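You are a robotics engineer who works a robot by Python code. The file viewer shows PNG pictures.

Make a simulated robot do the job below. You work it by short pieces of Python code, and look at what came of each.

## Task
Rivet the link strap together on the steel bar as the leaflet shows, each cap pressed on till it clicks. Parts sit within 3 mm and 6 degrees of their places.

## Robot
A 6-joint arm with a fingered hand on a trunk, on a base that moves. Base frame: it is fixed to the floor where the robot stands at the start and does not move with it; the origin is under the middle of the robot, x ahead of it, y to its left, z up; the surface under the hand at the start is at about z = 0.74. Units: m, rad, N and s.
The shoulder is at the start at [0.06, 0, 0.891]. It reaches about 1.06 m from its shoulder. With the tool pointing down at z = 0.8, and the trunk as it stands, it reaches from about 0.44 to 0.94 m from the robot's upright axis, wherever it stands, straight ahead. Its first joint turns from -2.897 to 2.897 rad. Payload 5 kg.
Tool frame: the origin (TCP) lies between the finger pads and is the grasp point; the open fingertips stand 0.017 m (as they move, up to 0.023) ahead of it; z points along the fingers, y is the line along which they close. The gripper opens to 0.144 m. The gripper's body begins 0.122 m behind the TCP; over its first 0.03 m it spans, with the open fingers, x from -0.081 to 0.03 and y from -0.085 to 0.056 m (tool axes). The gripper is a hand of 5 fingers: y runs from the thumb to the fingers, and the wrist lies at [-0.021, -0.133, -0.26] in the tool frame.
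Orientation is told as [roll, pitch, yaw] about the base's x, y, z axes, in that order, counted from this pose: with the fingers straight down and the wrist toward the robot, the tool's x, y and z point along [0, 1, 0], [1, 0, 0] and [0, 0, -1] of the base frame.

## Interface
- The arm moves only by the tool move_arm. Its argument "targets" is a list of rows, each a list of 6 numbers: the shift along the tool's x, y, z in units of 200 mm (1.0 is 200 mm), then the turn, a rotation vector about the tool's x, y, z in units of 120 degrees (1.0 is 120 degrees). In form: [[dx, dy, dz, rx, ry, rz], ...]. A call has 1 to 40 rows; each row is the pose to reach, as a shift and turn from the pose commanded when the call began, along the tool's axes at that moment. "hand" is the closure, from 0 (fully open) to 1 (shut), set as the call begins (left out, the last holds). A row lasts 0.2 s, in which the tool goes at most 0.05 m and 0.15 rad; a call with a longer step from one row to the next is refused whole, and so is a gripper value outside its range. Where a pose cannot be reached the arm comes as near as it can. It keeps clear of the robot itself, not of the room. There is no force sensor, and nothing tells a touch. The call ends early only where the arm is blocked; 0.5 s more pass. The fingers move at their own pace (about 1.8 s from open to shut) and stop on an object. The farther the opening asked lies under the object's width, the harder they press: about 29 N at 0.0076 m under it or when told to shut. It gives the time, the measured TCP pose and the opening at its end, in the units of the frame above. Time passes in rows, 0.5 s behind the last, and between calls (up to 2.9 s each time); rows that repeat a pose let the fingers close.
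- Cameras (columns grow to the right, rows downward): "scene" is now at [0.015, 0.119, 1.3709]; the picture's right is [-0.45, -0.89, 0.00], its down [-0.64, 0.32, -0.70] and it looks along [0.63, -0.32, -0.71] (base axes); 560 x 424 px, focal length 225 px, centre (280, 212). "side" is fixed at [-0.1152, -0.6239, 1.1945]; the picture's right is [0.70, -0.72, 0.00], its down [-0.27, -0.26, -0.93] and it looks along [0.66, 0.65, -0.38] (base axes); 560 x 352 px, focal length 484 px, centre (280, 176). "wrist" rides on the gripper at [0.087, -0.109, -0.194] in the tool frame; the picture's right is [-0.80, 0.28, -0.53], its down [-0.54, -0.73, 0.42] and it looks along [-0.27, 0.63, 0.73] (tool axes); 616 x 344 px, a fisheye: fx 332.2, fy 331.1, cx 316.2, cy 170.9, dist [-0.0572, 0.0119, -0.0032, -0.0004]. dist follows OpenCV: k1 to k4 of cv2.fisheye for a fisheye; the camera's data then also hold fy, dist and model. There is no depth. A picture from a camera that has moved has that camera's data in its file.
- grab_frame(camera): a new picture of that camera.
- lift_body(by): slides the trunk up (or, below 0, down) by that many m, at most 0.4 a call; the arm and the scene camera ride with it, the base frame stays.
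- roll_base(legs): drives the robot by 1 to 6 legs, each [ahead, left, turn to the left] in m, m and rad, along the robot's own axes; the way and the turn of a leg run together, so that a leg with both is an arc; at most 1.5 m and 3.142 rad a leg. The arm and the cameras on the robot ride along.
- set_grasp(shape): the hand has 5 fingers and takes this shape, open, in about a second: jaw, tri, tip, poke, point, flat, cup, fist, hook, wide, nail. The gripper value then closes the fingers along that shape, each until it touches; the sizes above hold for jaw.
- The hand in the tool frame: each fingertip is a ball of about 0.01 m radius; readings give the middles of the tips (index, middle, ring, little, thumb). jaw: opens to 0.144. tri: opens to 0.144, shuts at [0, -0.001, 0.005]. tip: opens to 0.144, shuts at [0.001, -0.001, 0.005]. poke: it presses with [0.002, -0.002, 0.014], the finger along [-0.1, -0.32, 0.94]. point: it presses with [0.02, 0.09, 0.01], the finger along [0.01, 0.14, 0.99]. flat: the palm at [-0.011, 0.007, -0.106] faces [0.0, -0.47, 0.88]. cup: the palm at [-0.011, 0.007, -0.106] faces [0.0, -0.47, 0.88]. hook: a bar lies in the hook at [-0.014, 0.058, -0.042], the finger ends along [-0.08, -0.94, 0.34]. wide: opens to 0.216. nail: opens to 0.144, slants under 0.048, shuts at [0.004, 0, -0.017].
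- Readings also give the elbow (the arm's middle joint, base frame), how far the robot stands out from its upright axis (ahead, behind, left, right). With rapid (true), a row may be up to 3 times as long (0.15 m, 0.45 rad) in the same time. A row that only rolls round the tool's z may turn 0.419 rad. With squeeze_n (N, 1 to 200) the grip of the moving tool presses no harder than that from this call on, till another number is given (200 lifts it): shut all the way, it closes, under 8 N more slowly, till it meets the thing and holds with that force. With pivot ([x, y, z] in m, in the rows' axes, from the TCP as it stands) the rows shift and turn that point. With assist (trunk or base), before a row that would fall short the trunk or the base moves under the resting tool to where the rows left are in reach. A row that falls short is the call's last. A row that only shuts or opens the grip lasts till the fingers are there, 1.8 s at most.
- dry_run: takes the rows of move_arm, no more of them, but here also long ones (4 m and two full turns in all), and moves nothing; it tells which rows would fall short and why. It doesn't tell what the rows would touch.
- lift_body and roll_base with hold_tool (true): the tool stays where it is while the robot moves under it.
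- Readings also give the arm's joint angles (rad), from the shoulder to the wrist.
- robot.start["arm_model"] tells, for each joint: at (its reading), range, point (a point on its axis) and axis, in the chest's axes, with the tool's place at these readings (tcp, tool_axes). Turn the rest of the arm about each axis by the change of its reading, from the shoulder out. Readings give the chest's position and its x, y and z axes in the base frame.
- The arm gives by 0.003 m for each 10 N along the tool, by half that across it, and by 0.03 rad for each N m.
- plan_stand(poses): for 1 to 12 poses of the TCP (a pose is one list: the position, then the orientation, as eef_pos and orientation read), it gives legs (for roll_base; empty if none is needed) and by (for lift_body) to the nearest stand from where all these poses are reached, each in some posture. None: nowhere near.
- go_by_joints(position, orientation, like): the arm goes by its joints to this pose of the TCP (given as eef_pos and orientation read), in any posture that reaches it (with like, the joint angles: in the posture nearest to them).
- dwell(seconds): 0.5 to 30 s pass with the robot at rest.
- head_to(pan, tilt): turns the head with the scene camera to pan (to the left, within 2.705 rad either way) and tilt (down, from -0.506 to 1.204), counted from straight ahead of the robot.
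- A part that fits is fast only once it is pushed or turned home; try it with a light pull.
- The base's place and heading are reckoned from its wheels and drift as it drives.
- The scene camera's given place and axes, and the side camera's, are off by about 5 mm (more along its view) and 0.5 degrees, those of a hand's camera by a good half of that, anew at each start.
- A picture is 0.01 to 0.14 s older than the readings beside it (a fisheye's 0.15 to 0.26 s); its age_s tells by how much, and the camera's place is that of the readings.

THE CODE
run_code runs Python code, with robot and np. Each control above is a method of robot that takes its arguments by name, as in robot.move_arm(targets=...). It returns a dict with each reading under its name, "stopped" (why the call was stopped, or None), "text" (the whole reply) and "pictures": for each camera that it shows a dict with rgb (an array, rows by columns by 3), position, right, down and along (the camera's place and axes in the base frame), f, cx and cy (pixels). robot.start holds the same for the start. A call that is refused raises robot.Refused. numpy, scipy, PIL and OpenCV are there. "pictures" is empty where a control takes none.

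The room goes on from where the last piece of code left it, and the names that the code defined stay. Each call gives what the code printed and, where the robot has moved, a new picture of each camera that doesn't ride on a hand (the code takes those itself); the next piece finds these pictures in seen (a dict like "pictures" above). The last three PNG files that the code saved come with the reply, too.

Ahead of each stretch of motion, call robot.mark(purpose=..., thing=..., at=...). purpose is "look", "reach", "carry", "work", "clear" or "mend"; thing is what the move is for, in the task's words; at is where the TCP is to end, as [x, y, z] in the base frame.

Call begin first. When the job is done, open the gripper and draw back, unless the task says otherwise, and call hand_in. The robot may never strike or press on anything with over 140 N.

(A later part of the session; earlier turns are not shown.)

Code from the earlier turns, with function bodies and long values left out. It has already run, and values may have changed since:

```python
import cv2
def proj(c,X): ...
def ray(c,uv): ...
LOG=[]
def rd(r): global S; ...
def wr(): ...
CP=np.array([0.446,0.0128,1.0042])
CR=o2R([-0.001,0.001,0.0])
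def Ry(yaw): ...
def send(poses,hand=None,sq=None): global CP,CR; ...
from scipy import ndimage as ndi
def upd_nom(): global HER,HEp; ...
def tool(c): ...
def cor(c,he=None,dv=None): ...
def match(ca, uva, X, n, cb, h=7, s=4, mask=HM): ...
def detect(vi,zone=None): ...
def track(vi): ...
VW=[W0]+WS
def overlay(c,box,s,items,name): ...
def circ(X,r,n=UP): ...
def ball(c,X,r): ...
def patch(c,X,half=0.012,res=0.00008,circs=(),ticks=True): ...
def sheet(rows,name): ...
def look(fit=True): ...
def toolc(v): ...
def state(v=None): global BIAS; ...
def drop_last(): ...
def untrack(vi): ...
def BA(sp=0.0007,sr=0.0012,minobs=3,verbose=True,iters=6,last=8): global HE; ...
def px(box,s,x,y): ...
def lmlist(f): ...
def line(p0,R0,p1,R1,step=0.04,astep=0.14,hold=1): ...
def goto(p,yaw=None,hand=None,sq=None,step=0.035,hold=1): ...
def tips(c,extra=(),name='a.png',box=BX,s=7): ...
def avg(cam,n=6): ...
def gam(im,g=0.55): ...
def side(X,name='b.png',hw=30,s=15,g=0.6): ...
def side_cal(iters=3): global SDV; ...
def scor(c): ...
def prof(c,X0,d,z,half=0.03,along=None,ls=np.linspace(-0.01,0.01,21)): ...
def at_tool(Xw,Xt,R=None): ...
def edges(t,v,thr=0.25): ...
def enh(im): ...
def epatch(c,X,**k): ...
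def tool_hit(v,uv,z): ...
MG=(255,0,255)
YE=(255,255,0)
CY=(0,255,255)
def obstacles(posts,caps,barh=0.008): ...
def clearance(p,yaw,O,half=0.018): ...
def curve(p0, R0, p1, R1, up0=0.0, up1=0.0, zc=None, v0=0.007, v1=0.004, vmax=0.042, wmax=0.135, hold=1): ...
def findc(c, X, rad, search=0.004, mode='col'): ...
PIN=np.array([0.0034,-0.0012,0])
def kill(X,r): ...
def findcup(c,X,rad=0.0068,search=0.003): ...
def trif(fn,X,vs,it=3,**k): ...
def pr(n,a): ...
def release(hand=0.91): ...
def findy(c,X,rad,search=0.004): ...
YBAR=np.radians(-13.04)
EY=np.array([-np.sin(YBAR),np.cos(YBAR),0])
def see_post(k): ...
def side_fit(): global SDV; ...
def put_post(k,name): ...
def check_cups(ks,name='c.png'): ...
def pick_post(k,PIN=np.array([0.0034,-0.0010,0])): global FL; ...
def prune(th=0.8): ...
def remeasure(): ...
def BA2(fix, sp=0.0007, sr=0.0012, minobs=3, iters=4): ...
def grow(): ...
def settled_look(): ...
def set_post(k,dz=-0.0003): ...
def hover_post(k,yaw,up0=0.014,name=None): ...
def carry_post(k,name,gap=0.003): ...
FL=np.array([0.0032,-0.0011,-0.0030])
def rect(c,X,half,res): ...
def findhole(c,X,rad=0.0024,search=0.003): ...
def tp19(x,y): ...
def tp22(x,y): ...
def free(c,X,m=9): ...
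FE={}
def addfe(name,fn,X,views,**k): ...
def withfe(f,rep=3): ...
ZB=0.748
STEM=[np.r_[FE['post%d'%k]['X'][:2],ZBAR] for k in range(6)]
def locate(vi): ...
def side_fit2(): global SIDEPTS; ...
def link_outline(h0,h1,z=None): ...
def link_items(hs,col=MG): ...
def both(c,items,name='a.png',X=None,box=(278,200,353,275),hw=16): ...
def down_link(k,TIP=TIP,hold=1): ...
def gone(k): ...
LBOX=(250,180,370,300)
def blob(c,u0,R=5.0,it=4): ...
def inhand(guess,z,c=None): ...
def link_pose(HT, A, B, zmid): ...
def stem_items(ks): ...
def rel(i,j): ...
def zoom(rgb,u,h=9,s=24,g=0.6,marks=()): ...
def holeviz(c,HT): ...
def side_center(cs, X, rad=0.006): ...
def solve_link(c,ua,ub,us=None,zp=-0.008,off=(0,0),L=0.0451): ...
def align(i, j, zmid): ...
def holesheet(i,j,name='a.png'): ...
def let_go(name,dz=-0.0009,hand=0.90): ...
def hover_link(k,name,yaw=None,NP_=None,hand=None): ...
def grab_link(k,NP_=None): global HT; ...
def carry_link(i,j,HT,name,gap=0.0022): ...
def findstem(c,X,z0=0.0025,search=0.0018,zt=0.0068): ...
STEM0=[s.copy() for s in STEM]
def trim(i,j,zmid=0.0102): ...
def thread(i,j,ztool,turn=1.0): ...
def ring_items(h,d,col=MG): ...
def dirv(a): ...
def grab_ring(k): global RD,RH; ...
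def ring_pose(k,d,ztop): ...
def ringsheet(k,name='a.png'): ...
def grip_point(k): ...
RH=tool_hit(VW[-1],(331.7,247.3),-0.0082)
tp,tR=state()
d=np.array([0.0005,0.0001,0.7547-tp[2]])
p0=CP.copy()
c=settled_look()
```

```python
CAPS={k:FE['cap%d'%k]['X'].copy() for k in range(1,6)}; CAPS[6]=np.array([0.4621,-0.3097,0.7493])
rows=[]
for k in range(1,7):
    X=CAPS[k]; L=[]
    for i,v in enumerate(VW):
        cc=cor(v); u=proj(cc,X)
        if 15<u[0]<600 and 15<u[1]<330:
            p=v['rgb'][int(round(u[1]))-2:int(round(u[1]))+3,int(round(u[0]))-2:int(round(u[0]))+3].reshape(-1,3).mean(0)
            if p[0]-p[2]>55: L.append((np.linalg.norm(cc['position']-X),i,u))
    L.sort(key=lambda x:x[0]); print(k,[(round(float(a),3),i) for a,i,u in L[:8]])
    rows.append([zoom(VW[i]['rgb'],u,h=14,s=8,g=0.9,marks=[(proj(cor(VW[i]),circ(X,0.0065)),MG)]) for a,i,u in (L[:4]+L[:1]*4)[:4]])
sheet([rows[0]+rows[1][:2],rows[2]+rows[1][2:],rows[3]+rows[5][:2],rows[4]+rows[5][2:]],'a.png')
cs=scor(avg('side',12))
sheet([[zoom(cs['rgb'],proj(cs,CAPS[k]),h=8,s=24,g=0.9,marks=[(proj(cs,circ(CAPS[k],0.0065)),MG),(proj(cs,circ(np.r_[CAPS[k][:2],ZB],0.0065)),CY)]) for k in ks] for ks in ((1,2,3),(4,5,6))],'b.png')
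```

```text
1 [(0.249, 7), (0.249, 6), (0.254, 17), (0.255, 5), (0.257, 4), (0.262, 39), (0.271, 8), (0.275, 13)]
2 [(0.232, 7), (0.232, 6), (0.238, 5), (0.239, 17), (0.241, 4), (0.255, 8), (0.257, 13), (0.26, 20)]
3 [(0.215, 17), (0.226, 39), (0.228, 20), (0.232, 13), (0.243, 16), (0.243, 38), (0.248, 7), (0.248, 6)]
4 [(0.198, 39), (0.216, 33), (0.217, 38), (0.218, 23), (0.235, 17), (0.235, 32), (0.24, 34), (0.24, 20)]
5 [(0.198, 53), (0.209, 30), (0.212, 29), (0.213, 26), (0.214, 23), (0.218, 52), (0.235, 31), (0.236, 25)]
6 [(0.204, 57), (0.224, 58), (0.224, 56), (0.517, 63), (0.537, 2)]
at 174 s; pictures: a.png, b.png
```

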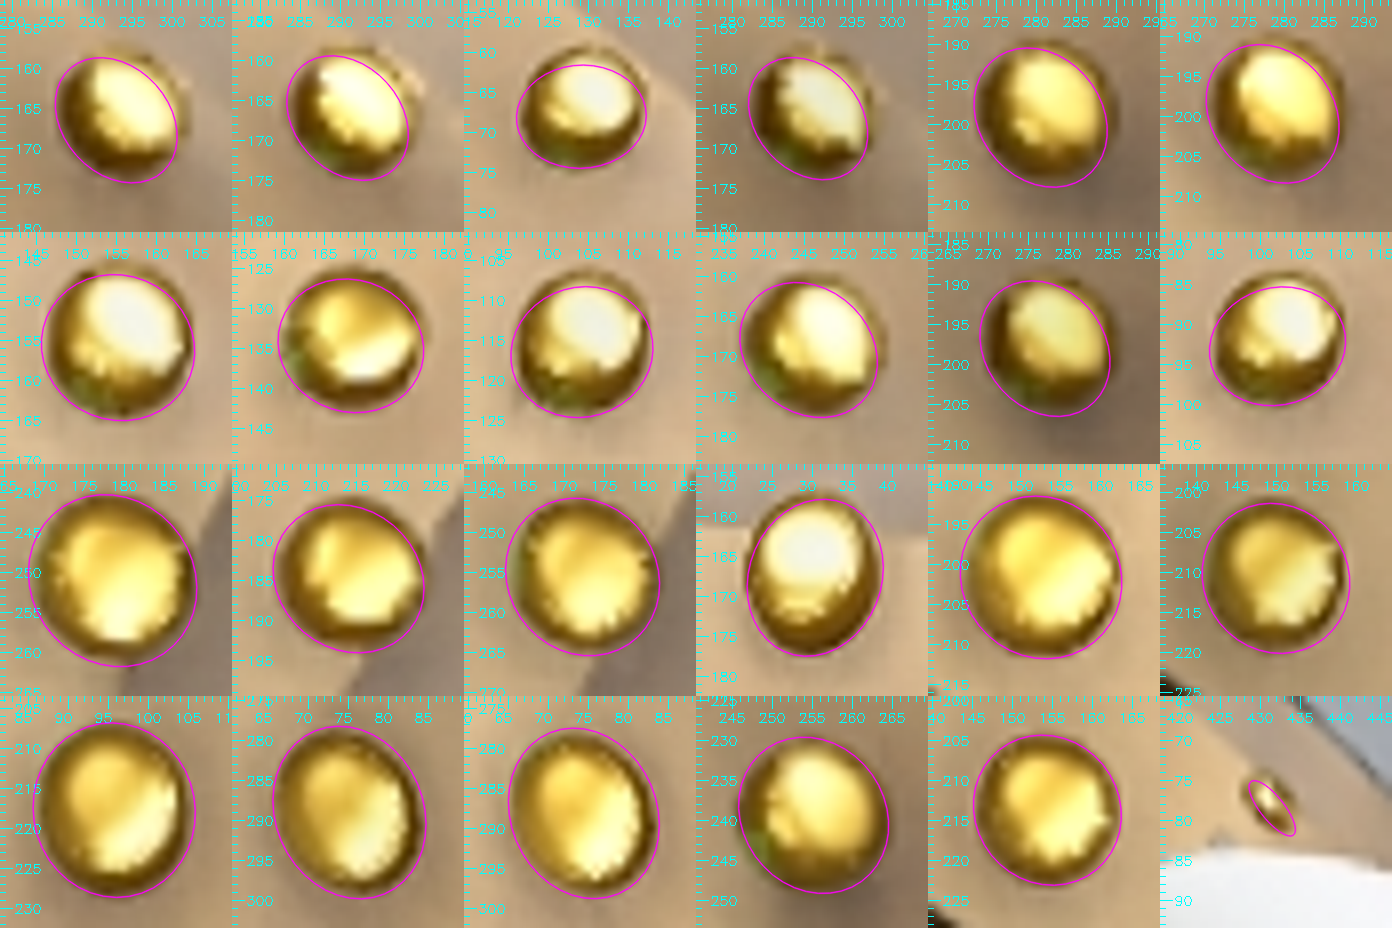

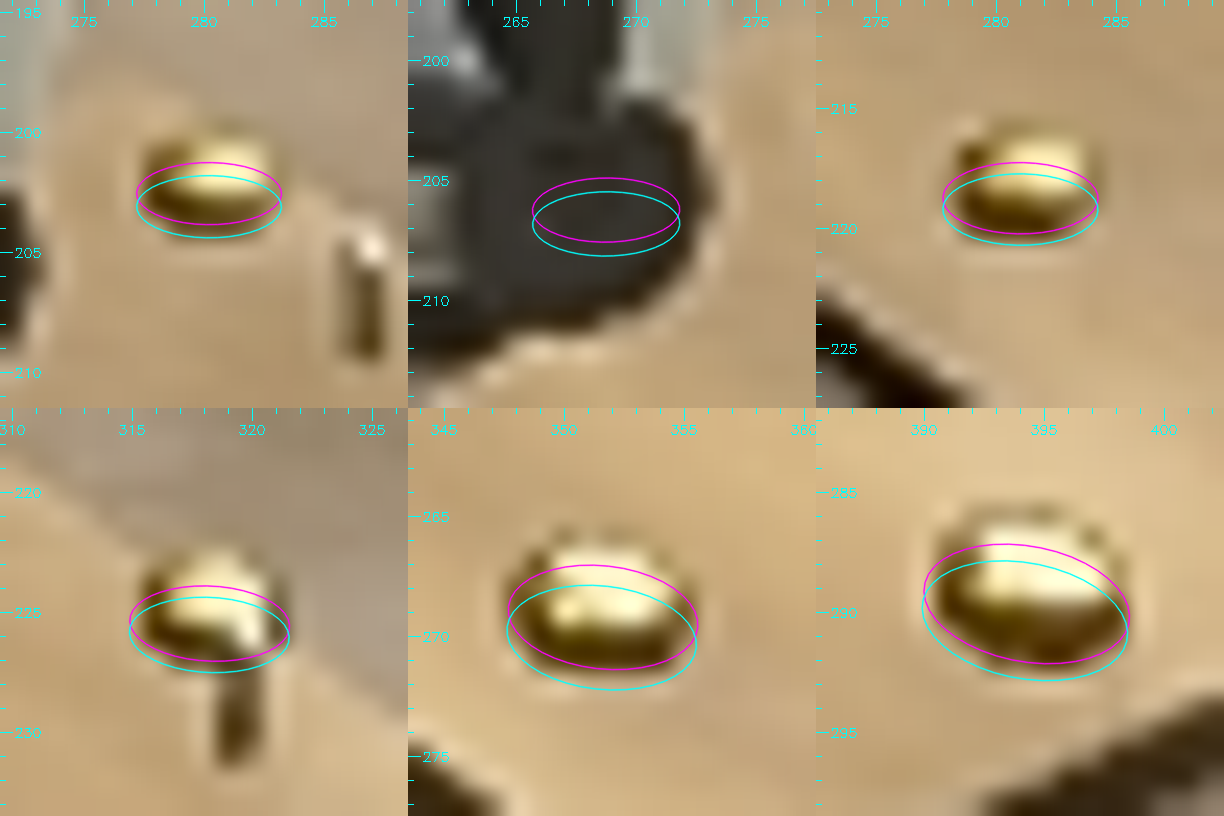

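```python
tiles=[]
for k,vs in [(5,(61,)),(4,(59,60,61)),(3,(59,60,61)),(2,(59,60,61)),(1,(59,60,61)),(0,(68,))]:
    for i in vs:
        cc=cor(VW[i]); X=findstem(cc,STEM0[k],z0=0.005)
        print(k,i,np.round((X-STEM[k])*1000,2),np.round((X-STEM0[k])*1000,2),round(np.linalg.norm(cc['position']-X),3))
    tiles.append(zoom(VW[i]['rgb'],proj(cc,X+[0,0,.006]),h=9,s=22,g=0.8,marks=[(proj(cc,circ(X+[0,0,.008],0.0017)),CY),(proj(cc,circ(X+[0,0,.005],0.0017)),MG)]))
sheet([tiles[:3],tiles[3:]],'a.png')
for k in (6,5,4,3,1,2):
    others=[CAPS[j][:2] for j in (6,5,4,3,1,2)[(6,5,4,3,1,2).index(k)+1:]]
    O=obstacles([],others)
    print(k,[(y,round(clearance(CAPS[k][:2],np.radians(y),O)*1000,1)) for y in (-60,-45,-35,-25,-13,0,15,30,45,55)])
print(FL,PIN)
for l in LOG:
    if 'fingertips' in l and l.get('shape')=='nail' and l['width']<0.006: print(l['t'],l['width'],l['fingertips'][0],l['fingertips'][4],np.round(l['eef_pos'],4))
```

```text
5 61 [-0.3   0.12  0.  ] [ 0.   -0.48  0.  ] 0.229
4 59 [-0.16  0.24  0.  ] [ 0.24 -0.36  0.  ] 0.226
4 60 [-0.16  0.48  0.  ] [ 0.24 -0.12  0.  ] 0.221
4 61 [-0.4  0.   0. ] [ 0.  -0.6  0. ] 0.22
3 59 [-0.34 -0.7   0.  ] [-1.08 -0.96  0.  ] 0.226
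3 60 [-0.22 -0.1   0.  ] [-0.96 -0.36  0.  ] 0.221
3 61 [-0.1  -0.34  0.  ] [-0.84 -0.6   0.  ] 0.221
2 59 [-0.66  0.47  0.  ] [-1.2  0.6  0. ] 0.235
2 60 [-0.66  0.71  0.  ] [-1.2   0.84  0.  ] 0.23
2 61 [-0.42  0.59  0.  ] [-0.96  0.72  0.  ] 0.23
1 59 [-0.54 -0.42  0.  ] [-0.48  0.    0.  ] 0.252
1 60 [-0.54 -0.18  0.  ] [-0.48  0.24  0.  ] 0.248
1 61 [-0.42 -0.3   0.  ] [-0.36  0.12  0.  ] 0.248
0 68 [0.26 0.08 0.  ] [0.96 0.24 0.  ] 0.241
6 [(-60, np.float64(30.0)), (-45, np.float64(27.9)), (-35, np.float64(24.1)), (-25, np.float64(21.6)), (-13, np.float64(21.9)), (0, np.float64(27.5)), (15, np.float64(23.9)), (30, np.float64(13.4)), (45, np.float64(2.0)), (55, np.float64(-3.7))]
5 [(-60, np.float64(-3.6)), (-45, np.float64(-2.3)), (-35, np.float64(4.4)), (-25, np.float64(4.5)), (-13, np.float64(3.6)), (0, np.float64(4.7)), (15, np.float64(-3.7)), (30, np.float64(-3.5)), (45, np.float64(5.8)), (55, np.float64(12.2))]
4 [(-60, np.float64(5.6)), (-45, np.float64(10.4)), (-35, np.float64(8.6)), (-25, np.float64(6.6)), (-13, np.float64(4.2)), (0, np.float64(1.1)), (15, np.float64(-3.2)), (30, np.float64(-8.0)), (45, np.float64(-10.4)), (55, np.float64(-7.8))]
3 [(-60, np.float64(-1.7)), (-45, np.float64(-6.2)), (-35, np.float64(-1.2)), (-25, np.float64(5.2)), (-13, np.float64(4.7)), (0, np.float64(5.8)), (15, np.float64(2.0)), (30, np.float64(-5.5)), (45, np.float64(1.4)), (55, np.float64(8.4))]
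1 [(-60, np.float64(9.4)), (-45, np.float64(4.6)), (-35, np.float64(1.0)), (-25, np.float64(-1.7)), (-13, np.float64(-3.0)), (0, np.float64(-2.8)), (15, np.float64(0.3)), (30, np.float64(5.2)), (45, np.float64(-0.7)), (55, np.float64(-5.9))]
2 [(-60, np.float64(-6.1)), (-45, np.float64(1.7)), (-35, np.float64(7.7)), (-25, np.float64(13.1)), (-13, np.float64(12.6)), (0, np.float64(13.8)), (15, np.float64(18.3)), (30, np.float64(25.6)), (45, np.float64(24.1)), (55, np.float64(21.1))]
[ 0.0032 -0.0011 -0.003 ] [ 0.0034 -0.0012  0.    ]
12.4 0.0 [0.005, 0.0073, -0.0158] [0.0041, -0.0129, -0.0187] [0.5154 0.0115 0.7467]
13.7 0.0 [0.005, 0.0073, -0.0158] [0.0034, -0.011, -0.0184] [0.5157 0.0112 0.7742]
15.0 0.0 [0.005, 0.0073, -0.0158] [0.0025, -0.012, -0.0185] [ 0.436  -0.0002  0.7782]
16.1 0.0 [0.005, 0.0073, -0.0158] [0.0039, -0.012, -0.0181] [0.4356 0.0009 0.7563]
16.8 0.0 [0.005, 0.0073, -0.0158] [0.0041, -0.0111, -0.0175] [0.436  0.0017 0.7527]
23.4 0.0003 [0.0046, 0.0085, -0.0163] [0.003, -0.0112, -0.0175] [ 0.5156 -0.0852  0.7478]
24.6 0.0003 [0.0046, 0.0085, -0.0163] [0.003, -0.0112, -0.0175] [ 0.5169 -0.0853  0.7728]
26.3 0.0003 [0.0058, 0.0068, -0.0158] [0.0028, -0.0106, -0.0175] [ 0.424  -0.0454  0.7598]
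26.8 0.0003 [0.0058, 0.0068, -0.0158] [0.0028, -0.0106, -0.0175] [ 0.4237 -0.0454  0.7602]
27.5 0.0003 [0.0058, 0.0068, -0.0158] [0.0028, -0.0106, -0.0175] [ 0.4248 -0.046   0.7562]
33.3 0.0009 [0.0055, 0.0081, -0.0168] [0.0027, -0.0117, -0.0192] [ 0.5084 -0.1387  0.7434]
35.7 0.0001 [0.0067, 0.0084, -0.0156] [0.0033, -0.0112, -0.0177] [ 0.4159 -0.0847  0.7554]
37.2 0.0001 [0.0067, 0.0084, -0.0156] [0.0041, -0.0107, -0.0187] [ 0.418  -0.0875  0.7526]
43.0 0.0002 [0.0047, 0.0089, -0.016] [0.0028, -0.0112, -0.0178] [ 0.4791 -0.1818  0.7449]
45.1 0.0002 [0.0051, 0.0083, -0.0147] [0.0031, -0.0105, -0.0177] [ 0.4068 -0.1316  0.7551]
45.8 0.0002 [0.0051, 0.0083, -0.0147] [0.0031, -0.0105, -0.0177] [ 0.4047 -0.1327  0.7537]
52.5 0.0 [0.0046, 0.0081, -0.0162] [0.0031, -0.0121, -0.018] [ 0.4558 -0.2682  0.7457]
55.0 0.0 [0.0054, 0.0082, -0.0144] [0.0032, -0.011, -0.0186] [ 0.3973 -0.1752  0.755 ]
55.5 0.0 [0.0054, 0.0082, -0.0144] [0.0032, -0.011, -0.0186] [ 0.3965 -0.1736  0.7541]
62.0 0.0002 [0.0044, 0.0083, -0.0162] [0.0032, -0.011, -0.0189] [ 0.4905 -0.2645  0.7458]
64.3 0.0002 [0.0044, 0.0083, -0.0162] [0.003, -0.0114, -0.0172] [ 0.3856 -0.2189  0.7581]
65.2 0.0002 [0.0044, 0.0083, -0.0162] [0.003, -0.0114, -0.0172] [ 0.3862 -0.2179  0.7534]
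at 174 s; pictures: a.png
```

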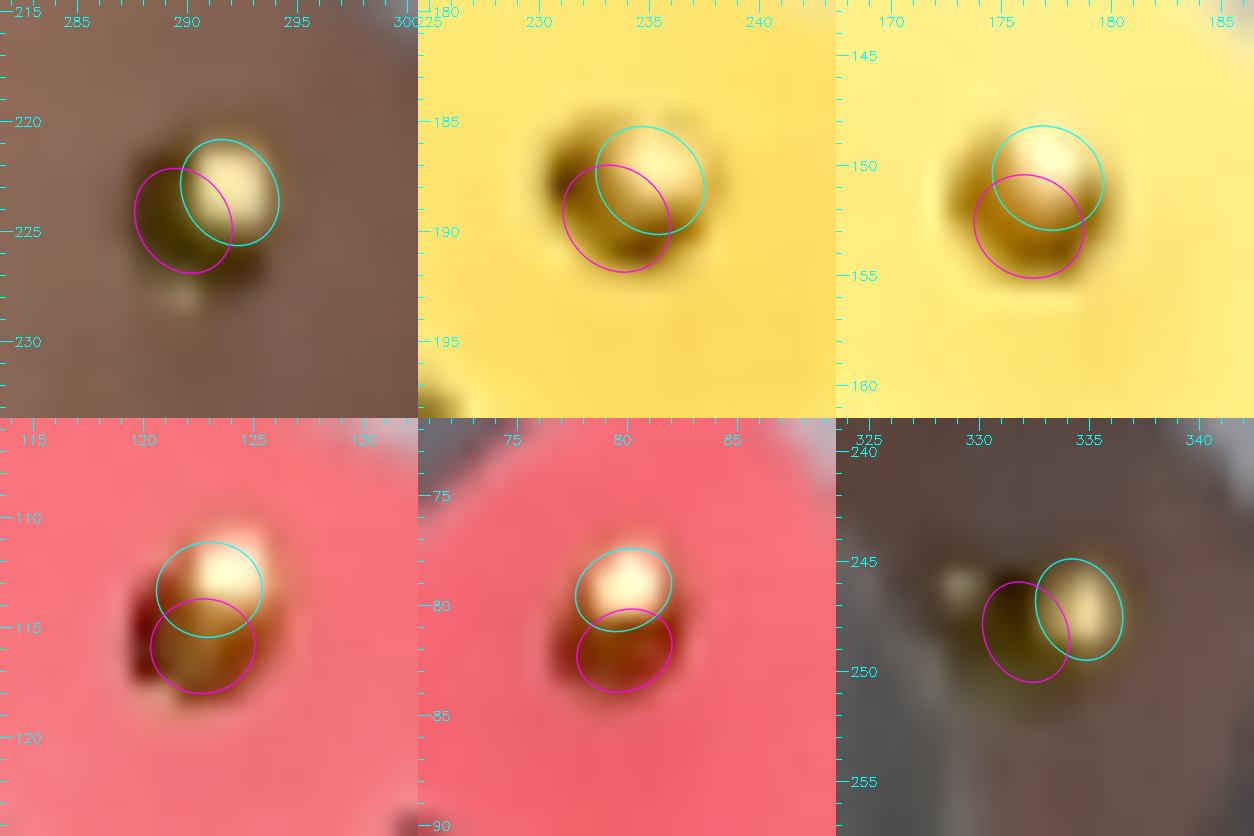

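```python
STEM[5]=STEM[5]+[-0.0002,0.0001,0]; STEM[0]=STEM[0]+[0.0002,0.0001,0]
ZGC=0.7444; PINC=np.array([0.0036,-0.0012,0])
def hover_cap(k,yaw,up0=0.016,hand=None,zc=0.790):
    R=Ry(np.radians(yaw)); tgt=np.r_[CAPS[k][:2],ZGC]-R@PINC
    robot.mark(purpose='reach',thing='cap',at=[float(x) for x in tgt])
    tgt=tgt+[0,0,0.031]-R@np.array([0.003,0,0])
    send(curve(CP,CR,tgt,R,up0=up0,zc=zc,v0=0.005,hold=2),hand=hand)
    c=settled_look(); state(); cc=cor(c); X=findc(cc,CAPS[k],0.0063)
    print('cap found - map',np.round((X-CAPS[k])*1000,2))
    both(c,[(circ(CAPS[k],0.0062),MG),(circ(np.r_[CAPS[k][:2],0.752],0.005),YE)],X=CAPS[k],box=(270,205,340,275),hw=22)
    return X
X=hover_cap(6,-13.04,hand=0.89,zc=0.795)
```

```text
t 177.4 cmd [ 0.4618 -0.3164  0.7754] meas-cmd mm [ 0.3 -1.4 -2.4] ori [0.001, -0.003, -0.227] cmd [ 0.     0.    -0.228] w 0.016  
view 69 n 111 + 2 dv [ 0.19 -0.5  -0.73  0.41  0.85 -0.09] med px 0.33 0.03
tool [ 461.06 -317.39  773.53] bias [-0.72 -0.99 -1.87] rot err mrad [ 2.4 -0.4  0.6]
cap found - map [-1.  0.  0.]
at 177 s; pictures: scene, side, a.png
```

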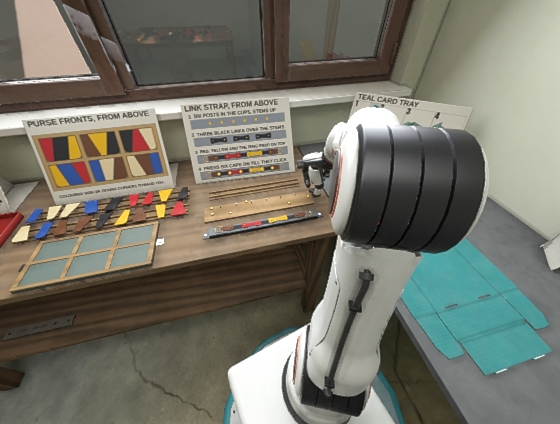

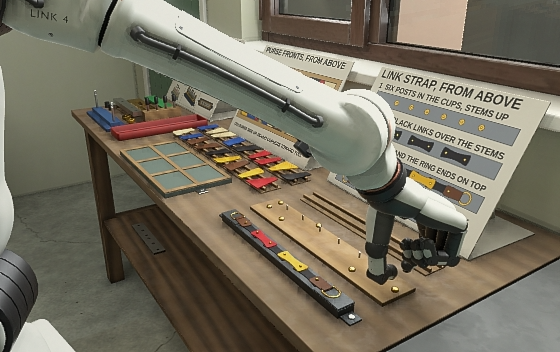

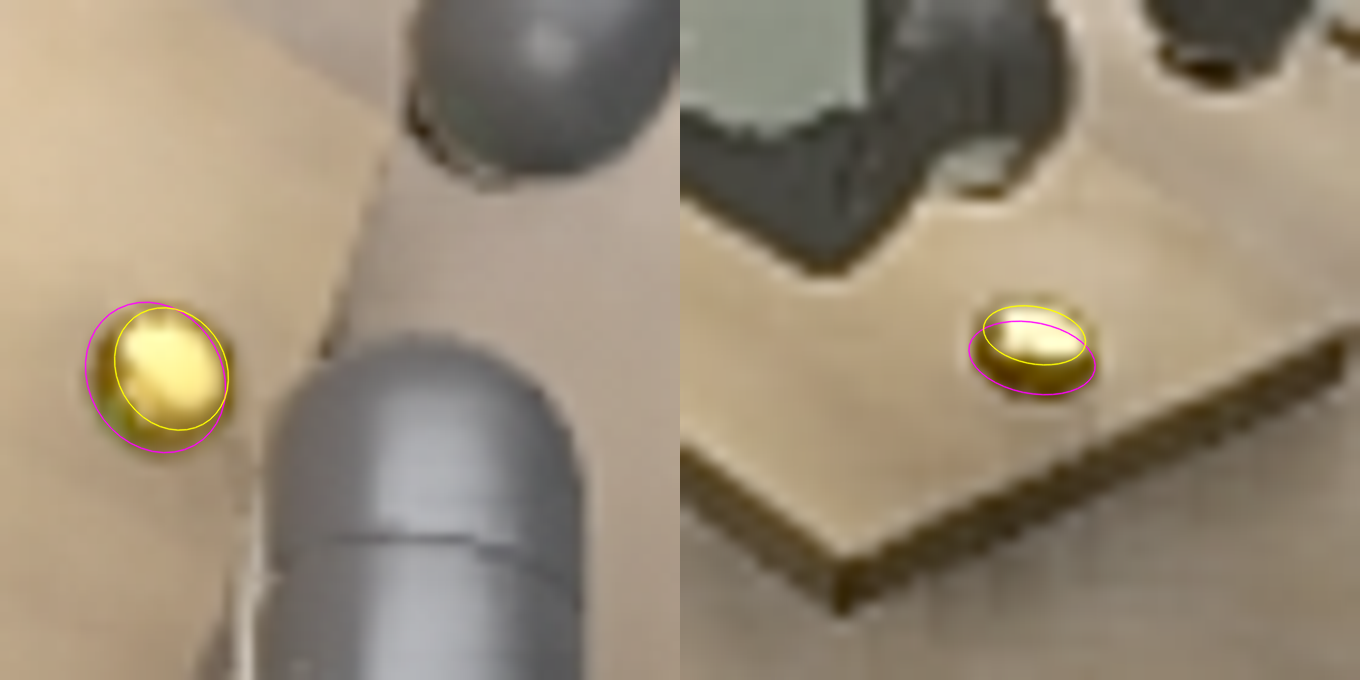

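```python
from scipy.optimize import least_squares
def lathe(P,n=7):
    r0,h1,h2=P[:3]; e=P[3] if len(P)>3 else 2.0
    t=np.linspace(0,np.pi/2,n); prof=[(r0,0)]+[(r0*max(np.cos(a),0)**(2/e),h1+(h2-h1)*np.sin(a)**(2/e)) for a in t]
    a=np.linspace(0,2*np.pi,48,endpoint=False)
    return np.array([(r*np.cos(b),r*np.sin(b),z) for r,z in prof for b in a])
def capedges(c,B,nd=40,img=None,L=None):
    # B: base centre. edge points with outward normals
    L=lathe([0.006,0.002,0.0045]) if L is None else L
    uv=proj(c,B+L); a=np.linspace(0,2*np.pi,nd,endpoint=False); N=np.c_[np.cos(a),np.sin(a)]
    W=np.exp((uv@N.T-(uv@N.T).max(0))*6); Q=(W.T@uv)/W.sum(0)[:,None]; Q+=N*((uv@N.T).max(0)-(Q*N).sum(1))[:,None]
    s=np.arange(-3,4.51,0.125); U=Q[:,None]+N[:,None]*s[None,:,None]
    im=cv2.remap((c['rgb'] if img is None else img).astype(np.float32),U[...,0].astype(np.float32),U[...,1].astype(np.float32),cv2.INTER_CUBIC)
    bg=im[:,s>3.2].mean(1); D=np.linalg.norm(im-bg[:,None],axis=-1); out=[]
    for j in range(nd):
        g=-np.gradient(ndi.gaussian_filter1d(np.einsum('sc,c->s',im[j]-bg[j],(lambda v:v/np.linalg.norm(v))(im[j][(s>-1.6)&(s<-0.4)].mean(0)-bg[j]+1e-6)),2))
        m=(s>-1.6)&(s<1.8); k=np.where(m)[0][g[m].argmax()]
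        if g[k]>2.0 and -1.5<s[k]<1.7: out.append((Q[j]+N[j]*s[k],N[j],g[k],bg[j]))
    return out
OBS=[]
for k in range(1,7):
    B=np.r_[CAPS[k][:2],ZB]
    for i,v in enumerate(VW):
        cc=cor(v); u=proj(cc,CAPS[k])
        if 18<u[0]<598 and 18<u[1]<326 and np.linalg.norm(cc['position']-B)<0.33:
            E=capedges(cc,B); E=[e for e in E if e[3][0]-e[3][2]>18 and e[3].mean()>70]
            p=v['rgb'][int(round(u[1]))-2:int(round(u[1]))+3,int(round(u[0]))-2:int(round(u[0]))+3].reshape(-1,3).mean(0)
            if len(E)>22 and p[0]-p[2]>55: OBS.append((k,cc,np.array([e[0] for e in E]),np.array([e[1] for e in E])))
print(len(OBS),[sum(o[0]==k for o in OBS) for k in range(1,7)])
def res(x):
    L=lathe([x[0]*1e-3,x[1]*1e-3,x[2]*1e-3,x[3]]); r=[]
    for k,cc,Q,N in OBS:
        B=np.r_[CAPS[k][:2]+x[3+2*k:5+2*k]*1e-3,ZB+x[4]*1e-3]; r.append((proj(cc,B+L)@N.T).max(0)-(Q*N).sum(1))
    return np.concatenate(r+[[x[4]*3,(x[3]-2)*3]])
f=least_squares(res,np.r_[6,2,4.5,2,0,np.zeros(12)],loss='soft_l1',f_scale=0.3,diff_step=None,x_scale=1.0,max_nfev=15)
print(np.round(f.x,2),np.median(np.abs(f.fun)))
```

```text
178 [35, 39, 42, 39, 19, 4]
[ 5.97  1.66  6.91  1.16  0.7  -0.07  0.07  0.02  0.07 -0.13  0.07 -0.24  0.04 -0.15  0.06 -0.09 -0.11] 0.26017925039006684
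at 177 s; pictures: none, as the robot has not moved
```

```python
for k in range(1,7): CAPS[k][:2]+=f.x[3+2*k:5+2*k]*1e-3
LCAP=lathe([0.00597,0.0022,0.005,2.0])
def capfit(c,B,img=None):
    for it in range(2):
        E=capedges(c,B,img=img,L=LCAP); Q=np.array([e[0] for e in E]); N=np.array([e[1] for e in E])
        g=least_squares(lambda x:(proj(c,B+np.r_[x*1e-3,0]+LCAP)@N.T).max(0)-(Q*N).sum(1),np.zeros(2),loss='soft_l1',f_scale=0.3)
        B=B+np.r_[g.x*1e-3,0]
    return B,len(E),round(float(np.median(np.abs(g.fun))),2)
def hull(c,B,R=np.eye(3)):
    P=B+LCAP@R.T; uv=proj(c,P); h=cv2.convexHull(uv.astype(np.float32),returnPoints=False)[:,0]; return P[np.r_[h,h[0]]]
def capboth(B,extra=(),name='a.png',box=(290,208,345,263),hw=13,R=np.eye(3),n=10):
    c=VW[-1]; cw=cor(c); cw=dict(cw); cw['rgb']=gam(avg('wrist',n)['rgb'],0.65)
    a=overlay(cw,box,680/(box[3]-box[1]),[(hull(cw,B,R),MG)]+list(extra),None)
    cs=scor(avg('side',n)); cs['rgb']=gam(cs['rgb'],0.65); u=proj(cs,B+[0,0,.003]).astype(int)
    b=overlay(cs,(u[0]-hw,u[1]-hw,u[0]+hw,u[1]+hw),680/(2*hw),[(hull(cs,B,R),MG)]+list(extra),None)
    h=min(a.shape[0],b.shape[0]); sheet([[a[:h],b[:h]]],name)
def pick_cap(k,B=None,zb=0.0008):
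    global FC
    tp,tR=state(); B=np.r_[CAPS[k][:2],ZB] if B is None else B
    tgt=B-tR@PINC; tgt[2]=ZGC
    send(curve(CP,CR,tgt-BIAS-[0,0,zb],CR,up1=0.010,zc=CP[2]-0.008,v0=0.01,hold=0))
    r=send([(CP,CR)],hand=1.0,sq=5); print(r['fingertips'][0],r['fingertips'][4])
    kill(B,0.012)
    if 'cap%d'%k in FE: FE['cap%d'%k]['gone']=True
    c=look(); tp,tR=state(); FC=tR.T@(B-tp); print('cap base in tool',np.round(FC*1000,2))
    capboth(B)
B,n,e=capfit(cor(VW[-1]),np.r_[CAPS[6][:2],ZB],avg('wrist',6)['rgb']); print(np.round((B-np.r_[CAPS[6][:2],ZB])*1000,2),n,e)
pick_cap(6,B)
```

```text
[ 0.15 -0.61  0.  ] 40 0.33
tool [ 461.06 -317.39  773.53] bias [-0.72 -0.99 -1.87] rot err mrad [ 2.4 -0.4  0.6]
t 178.3 cmd [ 0.4632 -0.3132  0.7455] meas-cmd mm [ 0.7 -0.7 -1.3] ori [0.003, -0.001, -0.227] cmd [ 0.     0.    -0.228] w 0.016  
t 179.6 cmd [ 0.4632 -0.3132  0.7455] meas-cmd mm [ 0.3 -0.5 -0.8] ori [0.001, -0.003, -0.227] cmd [ 0.     0.    -0.228] w 0.0033  
[0.0049, 0.0108, -0.0148] [0.0028, -0.014, -0.0184]
view 70 n 82 + 2 dv [-0.43  0.11 -0.72 -0.04  0.4  -0.  ] med px 0.52 0.04
tool [ 463.14 -313.92  744.61] bias [-0.1  -0.72 -0.86] rot err mrad [ 2.7 -0.4  0.5]
cap base in tool [ 3.2  -1.75 -3.38]
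at 180 s; pictures: scene, side, a.png
```

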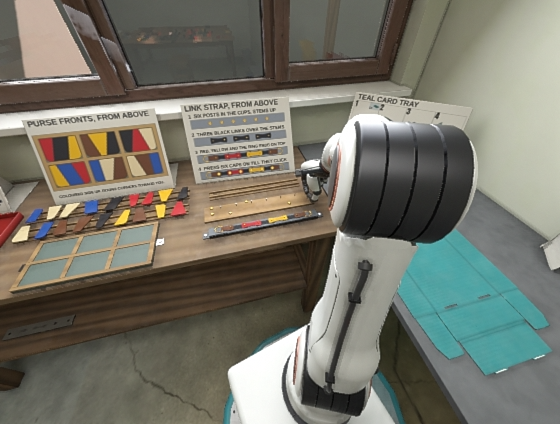

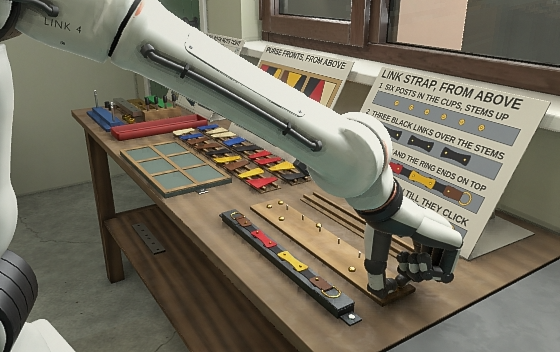

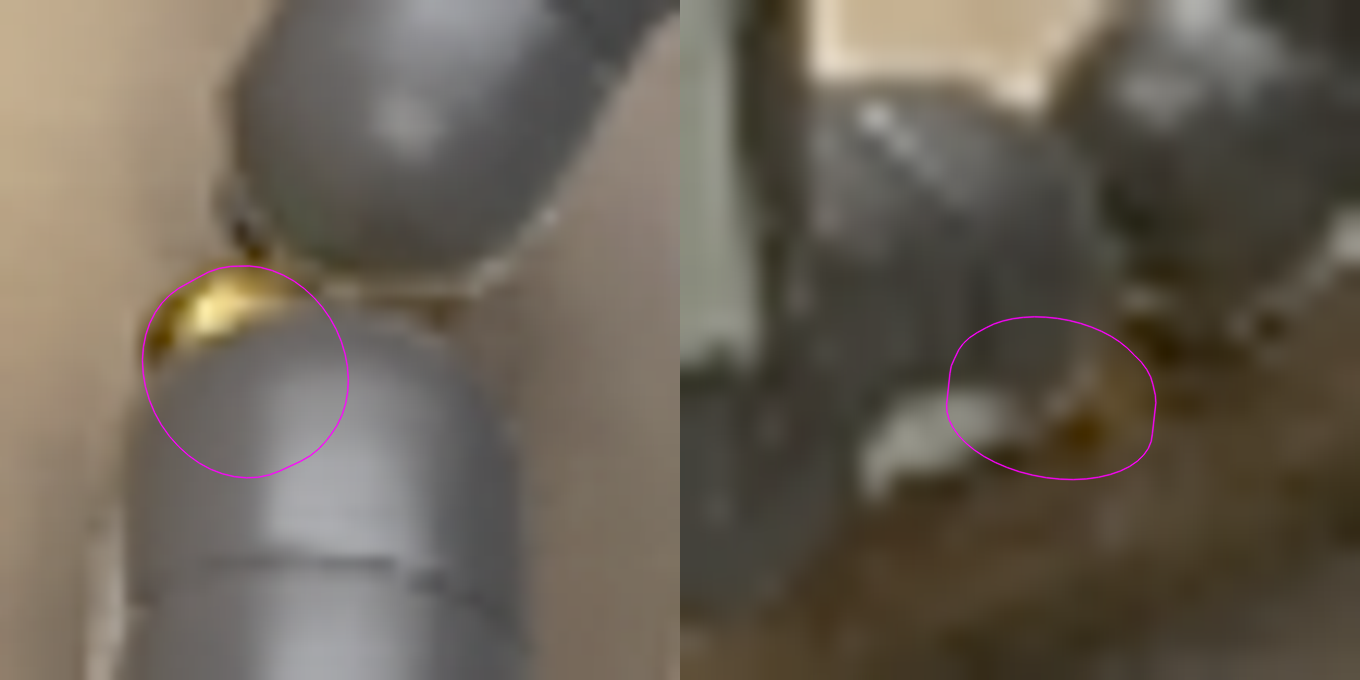

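```python
R=Ry(YBAR); tgt=STEM[5]+[0,0,0.005]-R@FC
robot.mark(purpose='carry',thing='cap',at=[float(x) for x in tgt])
r=send([(CP+[0,0,z],CR) for z in (0.005,0.013,0.020,0.022)]); print(r['fingertips'][0],r['fingertips'][4])
c=settled_look(); tp,tR=state(); capboth(tp+tR@FC)
```

```text
t 180.8 cmd [ 0.4632 -0.3132  0.7675] meas-cmd mm [ 0.9  1.4 -1.4] ori [0.001, -0.003, -0.229] cmd [ 0.     0.    -0.228] w 0.0  
[0.0044, 0.0076, -0.0167] [0.0033, -0.011, -0.0193]
view 71 n 106 + 2 dv [-0.86 -0.25 -1.07 -0.58  0.61 -0.42] med px 0.33 0.05
tool [ 462.75 -312.94  764.92] bias [-0.49  0.27 -2.55] rot err mrad [ 2.3 -0.7 -0.4]
at 181 s; pictures: scene, side, a.png
```

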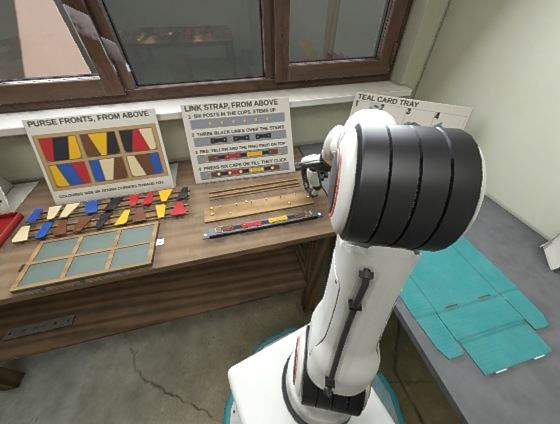

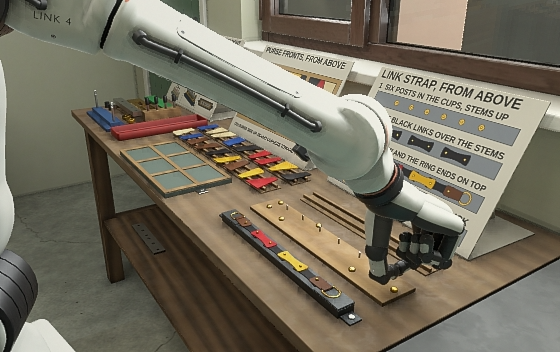

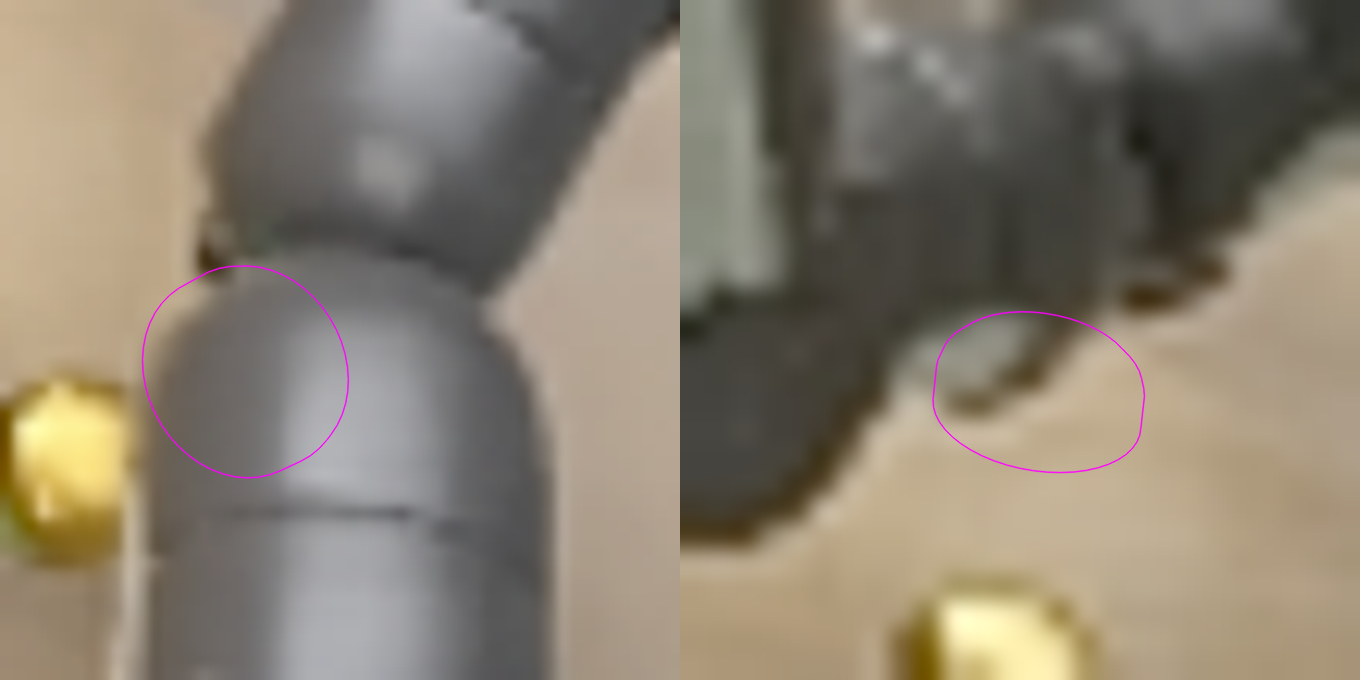

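```python
c=VW[-1]; tp,tR=toolc(c); cs=scor(avg('side',24)); cw=dict(cor(c)); cw['rgb']=avg('wrist',16)['rgb']
B,n,e=capfit(cor(c),np.r_[CAPS[6][:2],ZB],cw['rgb']); print('cap moved',np.round((B-np.r_[CAPS[6][:2],ZB])*1000,2),n,e)
for z in (-0.002,-0.004,-0.006,-0.008): print(z,np.round(tool_hit(c,(306.6,228.6),z)*1000,1))
T=lambda P:tp+np.atleast_2d(P)@tR.T
ft=np.array(S['fingertips'])
items=[(T([[-0.001,y,-0.004] for y in (-0.03,0.03)]),CY),(T([[-0.001,y,0.0] for y in (-0.03,0.03)]),YE)]+[(T([-0.001,y,-0.004]),CY) for y in (-0.0115,-0.0065,-0.0015,0.0035,0.0085)]
cs['rgb']=gam(cs['rgb'],0.55); u=proj(cs,T([0.003,0,-0.010])[0]).astype(int); hw=19
a=overlay(cs,(u[0]-hw,u[1]-hw,u[0]+hw,u[1]+hw),18,items+[(ball(cs,T(ft[0])[0],0.01),(0,255,0)),(ball(cs,T(ft[4])[0],0.0107),(0,255,0))],None)
b=overlay(cs,(u[0]-hw,u[1]-hw,u[0]+hw,u[1]+hw),18,[],None)
sheet([[a,b]],'a.png')
cw['rgb']=gam(cw['rgb'],0.6); overlay(cw,(280,195,350,285),10,[(ball(cw,T(ft[0])[0],0.01),(0,255,0)),(ball(cw,T(ft[4])[0],0.0107),(0,255,0))],'b.png')
W=np.array([(l['width'],*l['fingertips'][0],*l['fingertips'][4]) for l in LOG if l.get('shape')=='nail' and 'fingertips' in l])
for lo,hi in ((0,0.001),(0.002,0.008),(0.008,0.0135),(0.0135,0.022),(0.022,0.05)):
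    m=(W[:,0]>=lo)&(W[:,0]<=hi)
    if m.any(): print(m.sum(),np.round(W[m].mean(0)*1000,1))
```

```text
cap moved [-1.02  0.28  0.  ] 32 0.37
-0.002 [ 6.4  4.9 -2. ]
-0.004 [ 7.2  3.7 -4. ]
-0.006 [ 8.1  2.5 -6. ]
-0.008 [ 8.9  1.3 -8. ]
23 [  0.2   5.1   7.9 -15.8   3.2 -11.2 -18.1]
19 [  7.1   4.3  14.  -15.4   3.3 -15.3 -18.3]
32 [ 11.5   4.2  16.3 -15.3   3.2 -17.7 -17.9]
24 [ 15.6   4.1  18.  -15.9   3.1 -19.  -17.8]
5 [ 26.4   3.5  22.2 -15.9   2.6 -25.8 -16.6]
at 181 s; pictures: a.png, b.png
```

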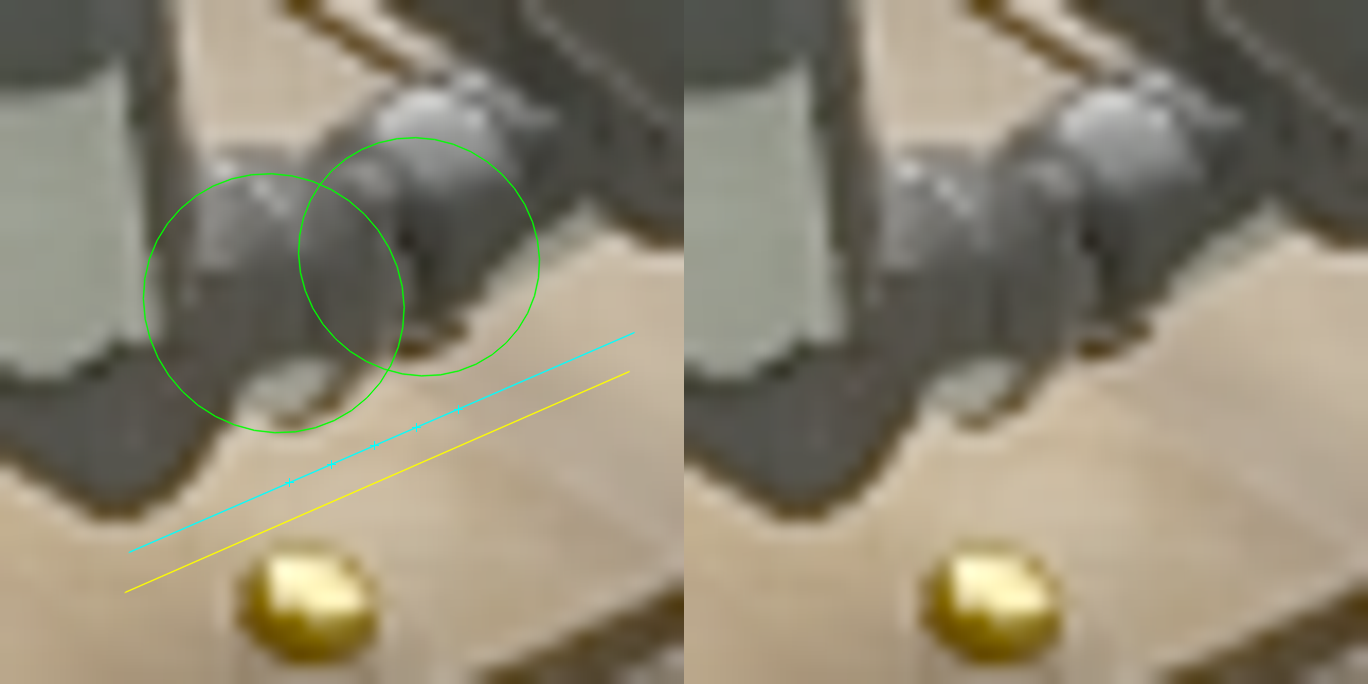

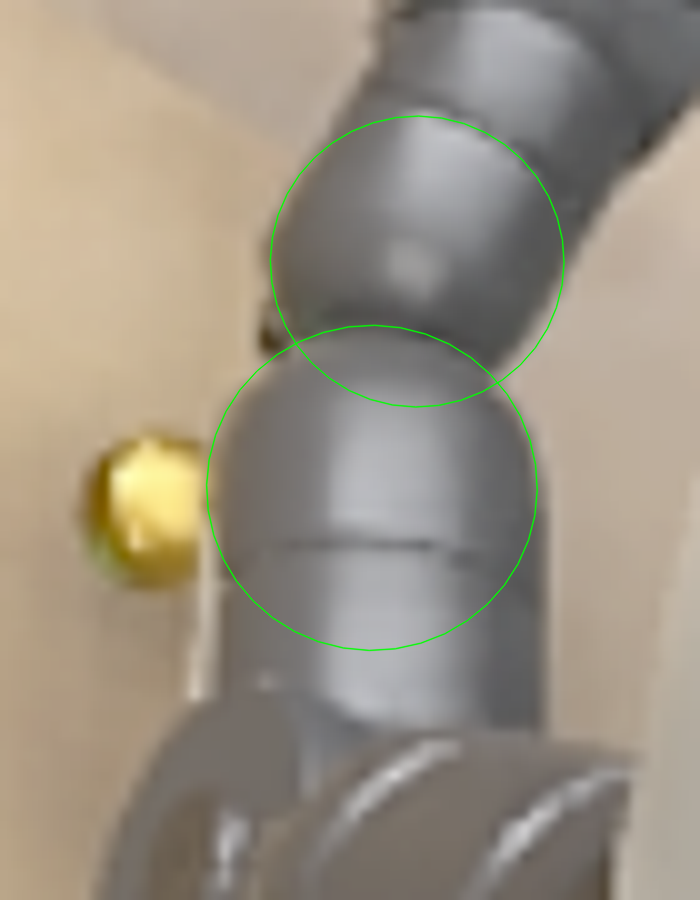

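```python
def unz(q): return (np.array(q)+0.5)/18+np.array([u[0]-hw,u[1]-hw])-0.5
def side_x(uv,x):
    d=tR.T@ray(cs,uv); o=tR.T@(cs['position']-tp); return o+d*(x-o[0])/d[0]
for z in (-0.007,-0.008,-0.009,-0.010,-0.011):
    p=tool_hit(c,(306.6,228.6),z); x=2*0.0051-p[0]
    print('wrist',np.round(p*1000,1),'side tip',np.round(side_x(unz((395,356)),x)*1000,1),'side root',np.round(side_x(unz((462,335)),x)*1000,1))
for x in (-0.002,0,0.002): print('thumb nail',x,np.round(side_x(unz((285,428)),x)*1000,1),np.round(side_x(unz((362,378)),x)*1000,1))
for x in (-0.008,-0.004,0.0): print('thumb knuckle',x,np.round(side_x(unz((118,520)),x)*1000,1))
print('side check cap',proj(cs,B+[0,0,0.0025]),unz((308,603)))
```

```text
wrist [ 8.5  1.9 -7. ] side tip [ 1.7  3.  -9.8] side root [ 1.7 11.2 -9. ]
wrist [ 8.9  1.3 -8. ] side tip [  1.3   2.6 -10.2] side root [ 1.3 10.7 -9.4]
wrist [ 9.3  0.7 -9. ] side tip [  0.9   2.1 -10.6] side root [ 0.9 10.2 -9.8]
wrist [  9.7   0.1 -10. ] side tip [  0.5   1.6 -11. ] side root [  0.5   9.7 -10.2]
wrist [ 10.1  -0.4 -11. ] side tip [  0.1   1.1 -11.4] side root [  0.1   9.2 -10.6]
thumb nail -0.002 [ -2.  -13.8 -10.9] [ -2.   -5.1 -12.6]
thumb nail 0 [  0.  -11.6  -8.9] [  0.   -2.8 -10.6]
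thumb nail 0.002 [ 2.  -9.3 -6.9] [ 2.  -0.5 -8.7]
thumb knuckle -0.008 [ -8.  -39.2 -14.8]
thumb knuckle -0.004 [ -4.  -34.9 -10.8]
thumb knuckle 0.0 [  0.  -30.6  -6.8]
side check cap [393.86385214 289.25720655] [393.63888889 289.02777778]
at 181 s; pictures: none, as the robot has not moved
```

```python
CAPS[6][:2]=B[:2]+[0.0002,-0.0001]
ZGC=0.7392; PINC=np.array([0.0038,-0.0013,0])
def down_cap(k,zb=0.0008,hand=None,hold=1):
    tp,tR=state(); B=np.r_[CAPS[k][:2],ZB]; tgt=B-tR@PINC; tgt[2]=ZGC
    send(curve(CP,CR,tgt-BIAS-[0,0,zb],CR,up1=0.014,zc=CP[2]-0.006,v0=0.006,v1=0.003,hold=hold),hand=hand)
robot.mark(purpose='mend',thing='cap',at=[float(CAPS[6][0]),float(CAPS[6][1]-0.0035),ZGC])
down_cap(6,zb=0.0015,hand=0.90,hold=2); print(S['fingertips'][0],S['fingertips'][4])
c=settled_look(); tp,tR=state(); B=np.r_[CAPS[6][:2],ZB]; print(np.round(tR.T@(B-tp)*1000,2)); capboth(B,hw=17,box=(285,198,350,263))
```

```text
tool [ 462.75 -312.94  764.92] bias [-0.49  0.27 -2.55] rot err mrad [ 2.3 -0.7 -0.4]
t 182.2 cmd [ 0.4621 -0.3139  0.7402] meas-cmd mm [0.7 0.3 1.5] ori [0.004, -0.005, -0.228] cmd [ 0.     0.    -0.228] w 0.0149  
[0.0041, 0.0168, -0.0159] [0.0028, -0.019, -0.0177]
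view 72 n 77 + 2 dv [-0.95 -0.54  0.86  0.17  0.69  1.31] med px 0.3 0.05
tool [ 463.17 -313.    741.06] bias [1.09 0.89 0.81] rot err mrad [ 2.2 -3.1  0. ]
[ 2.86 -2.67 -6.94]
at 182 s; pictures: scene, side, a.png
```

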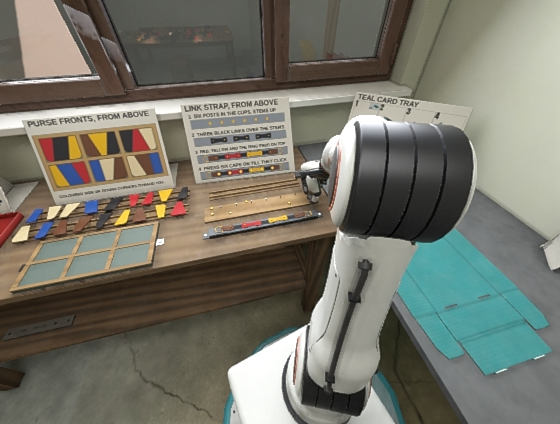

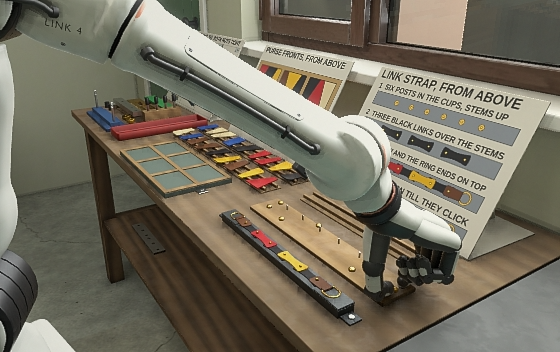

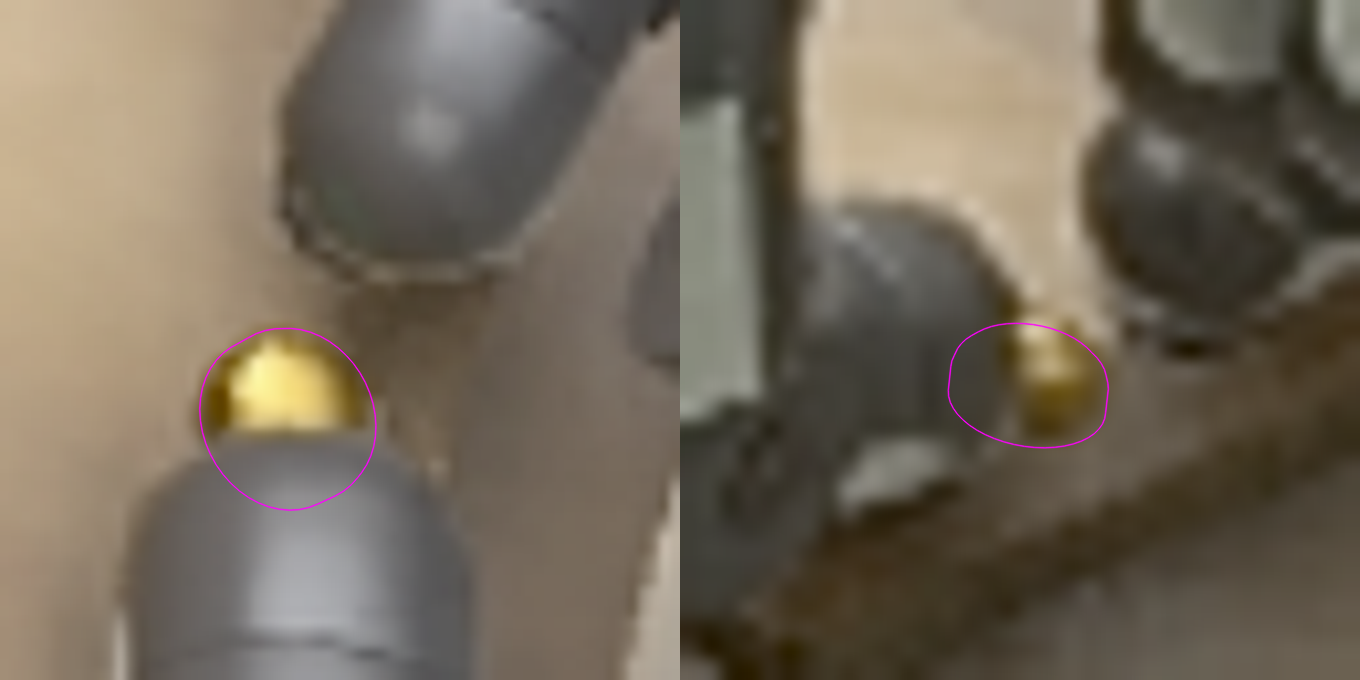

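```python
r=send([(CP+[0,0,0.0005],CR)],hand=1.0,sq=5); print(r['fingertips'][0],r['fingertips'][4])
c=look(); tp,tR=state(); print(np.round(tR.T@(B-tp)*1000,2)); capboth(B)
```

```text
t 182.9 cmd [ 0.4621 -0.3139  0.7407] meas-cmd mm [ 1.5 -0.7  2. ] ori [0.004, -0.005, -0.228] cmd [ 0.     0.    -0.228] w 0.0046  
[0.0046, 0.0129, -0.0161] [0.0033, -0.0143, -0.0168]
view 73 n 83 + 2 dv [-0.45  0.65 -0.77  0.8   0.56  1.45] med px 0.38 0.03
tool [ 463.3  -313.18  741.49] bias [1.22 0.72 0.74] rot err mrad [ 1.1 -4.6 -0.6]
[ 2.99 -2.84 -6.52]
at 183 s; pictures: scene, side, a.png
```

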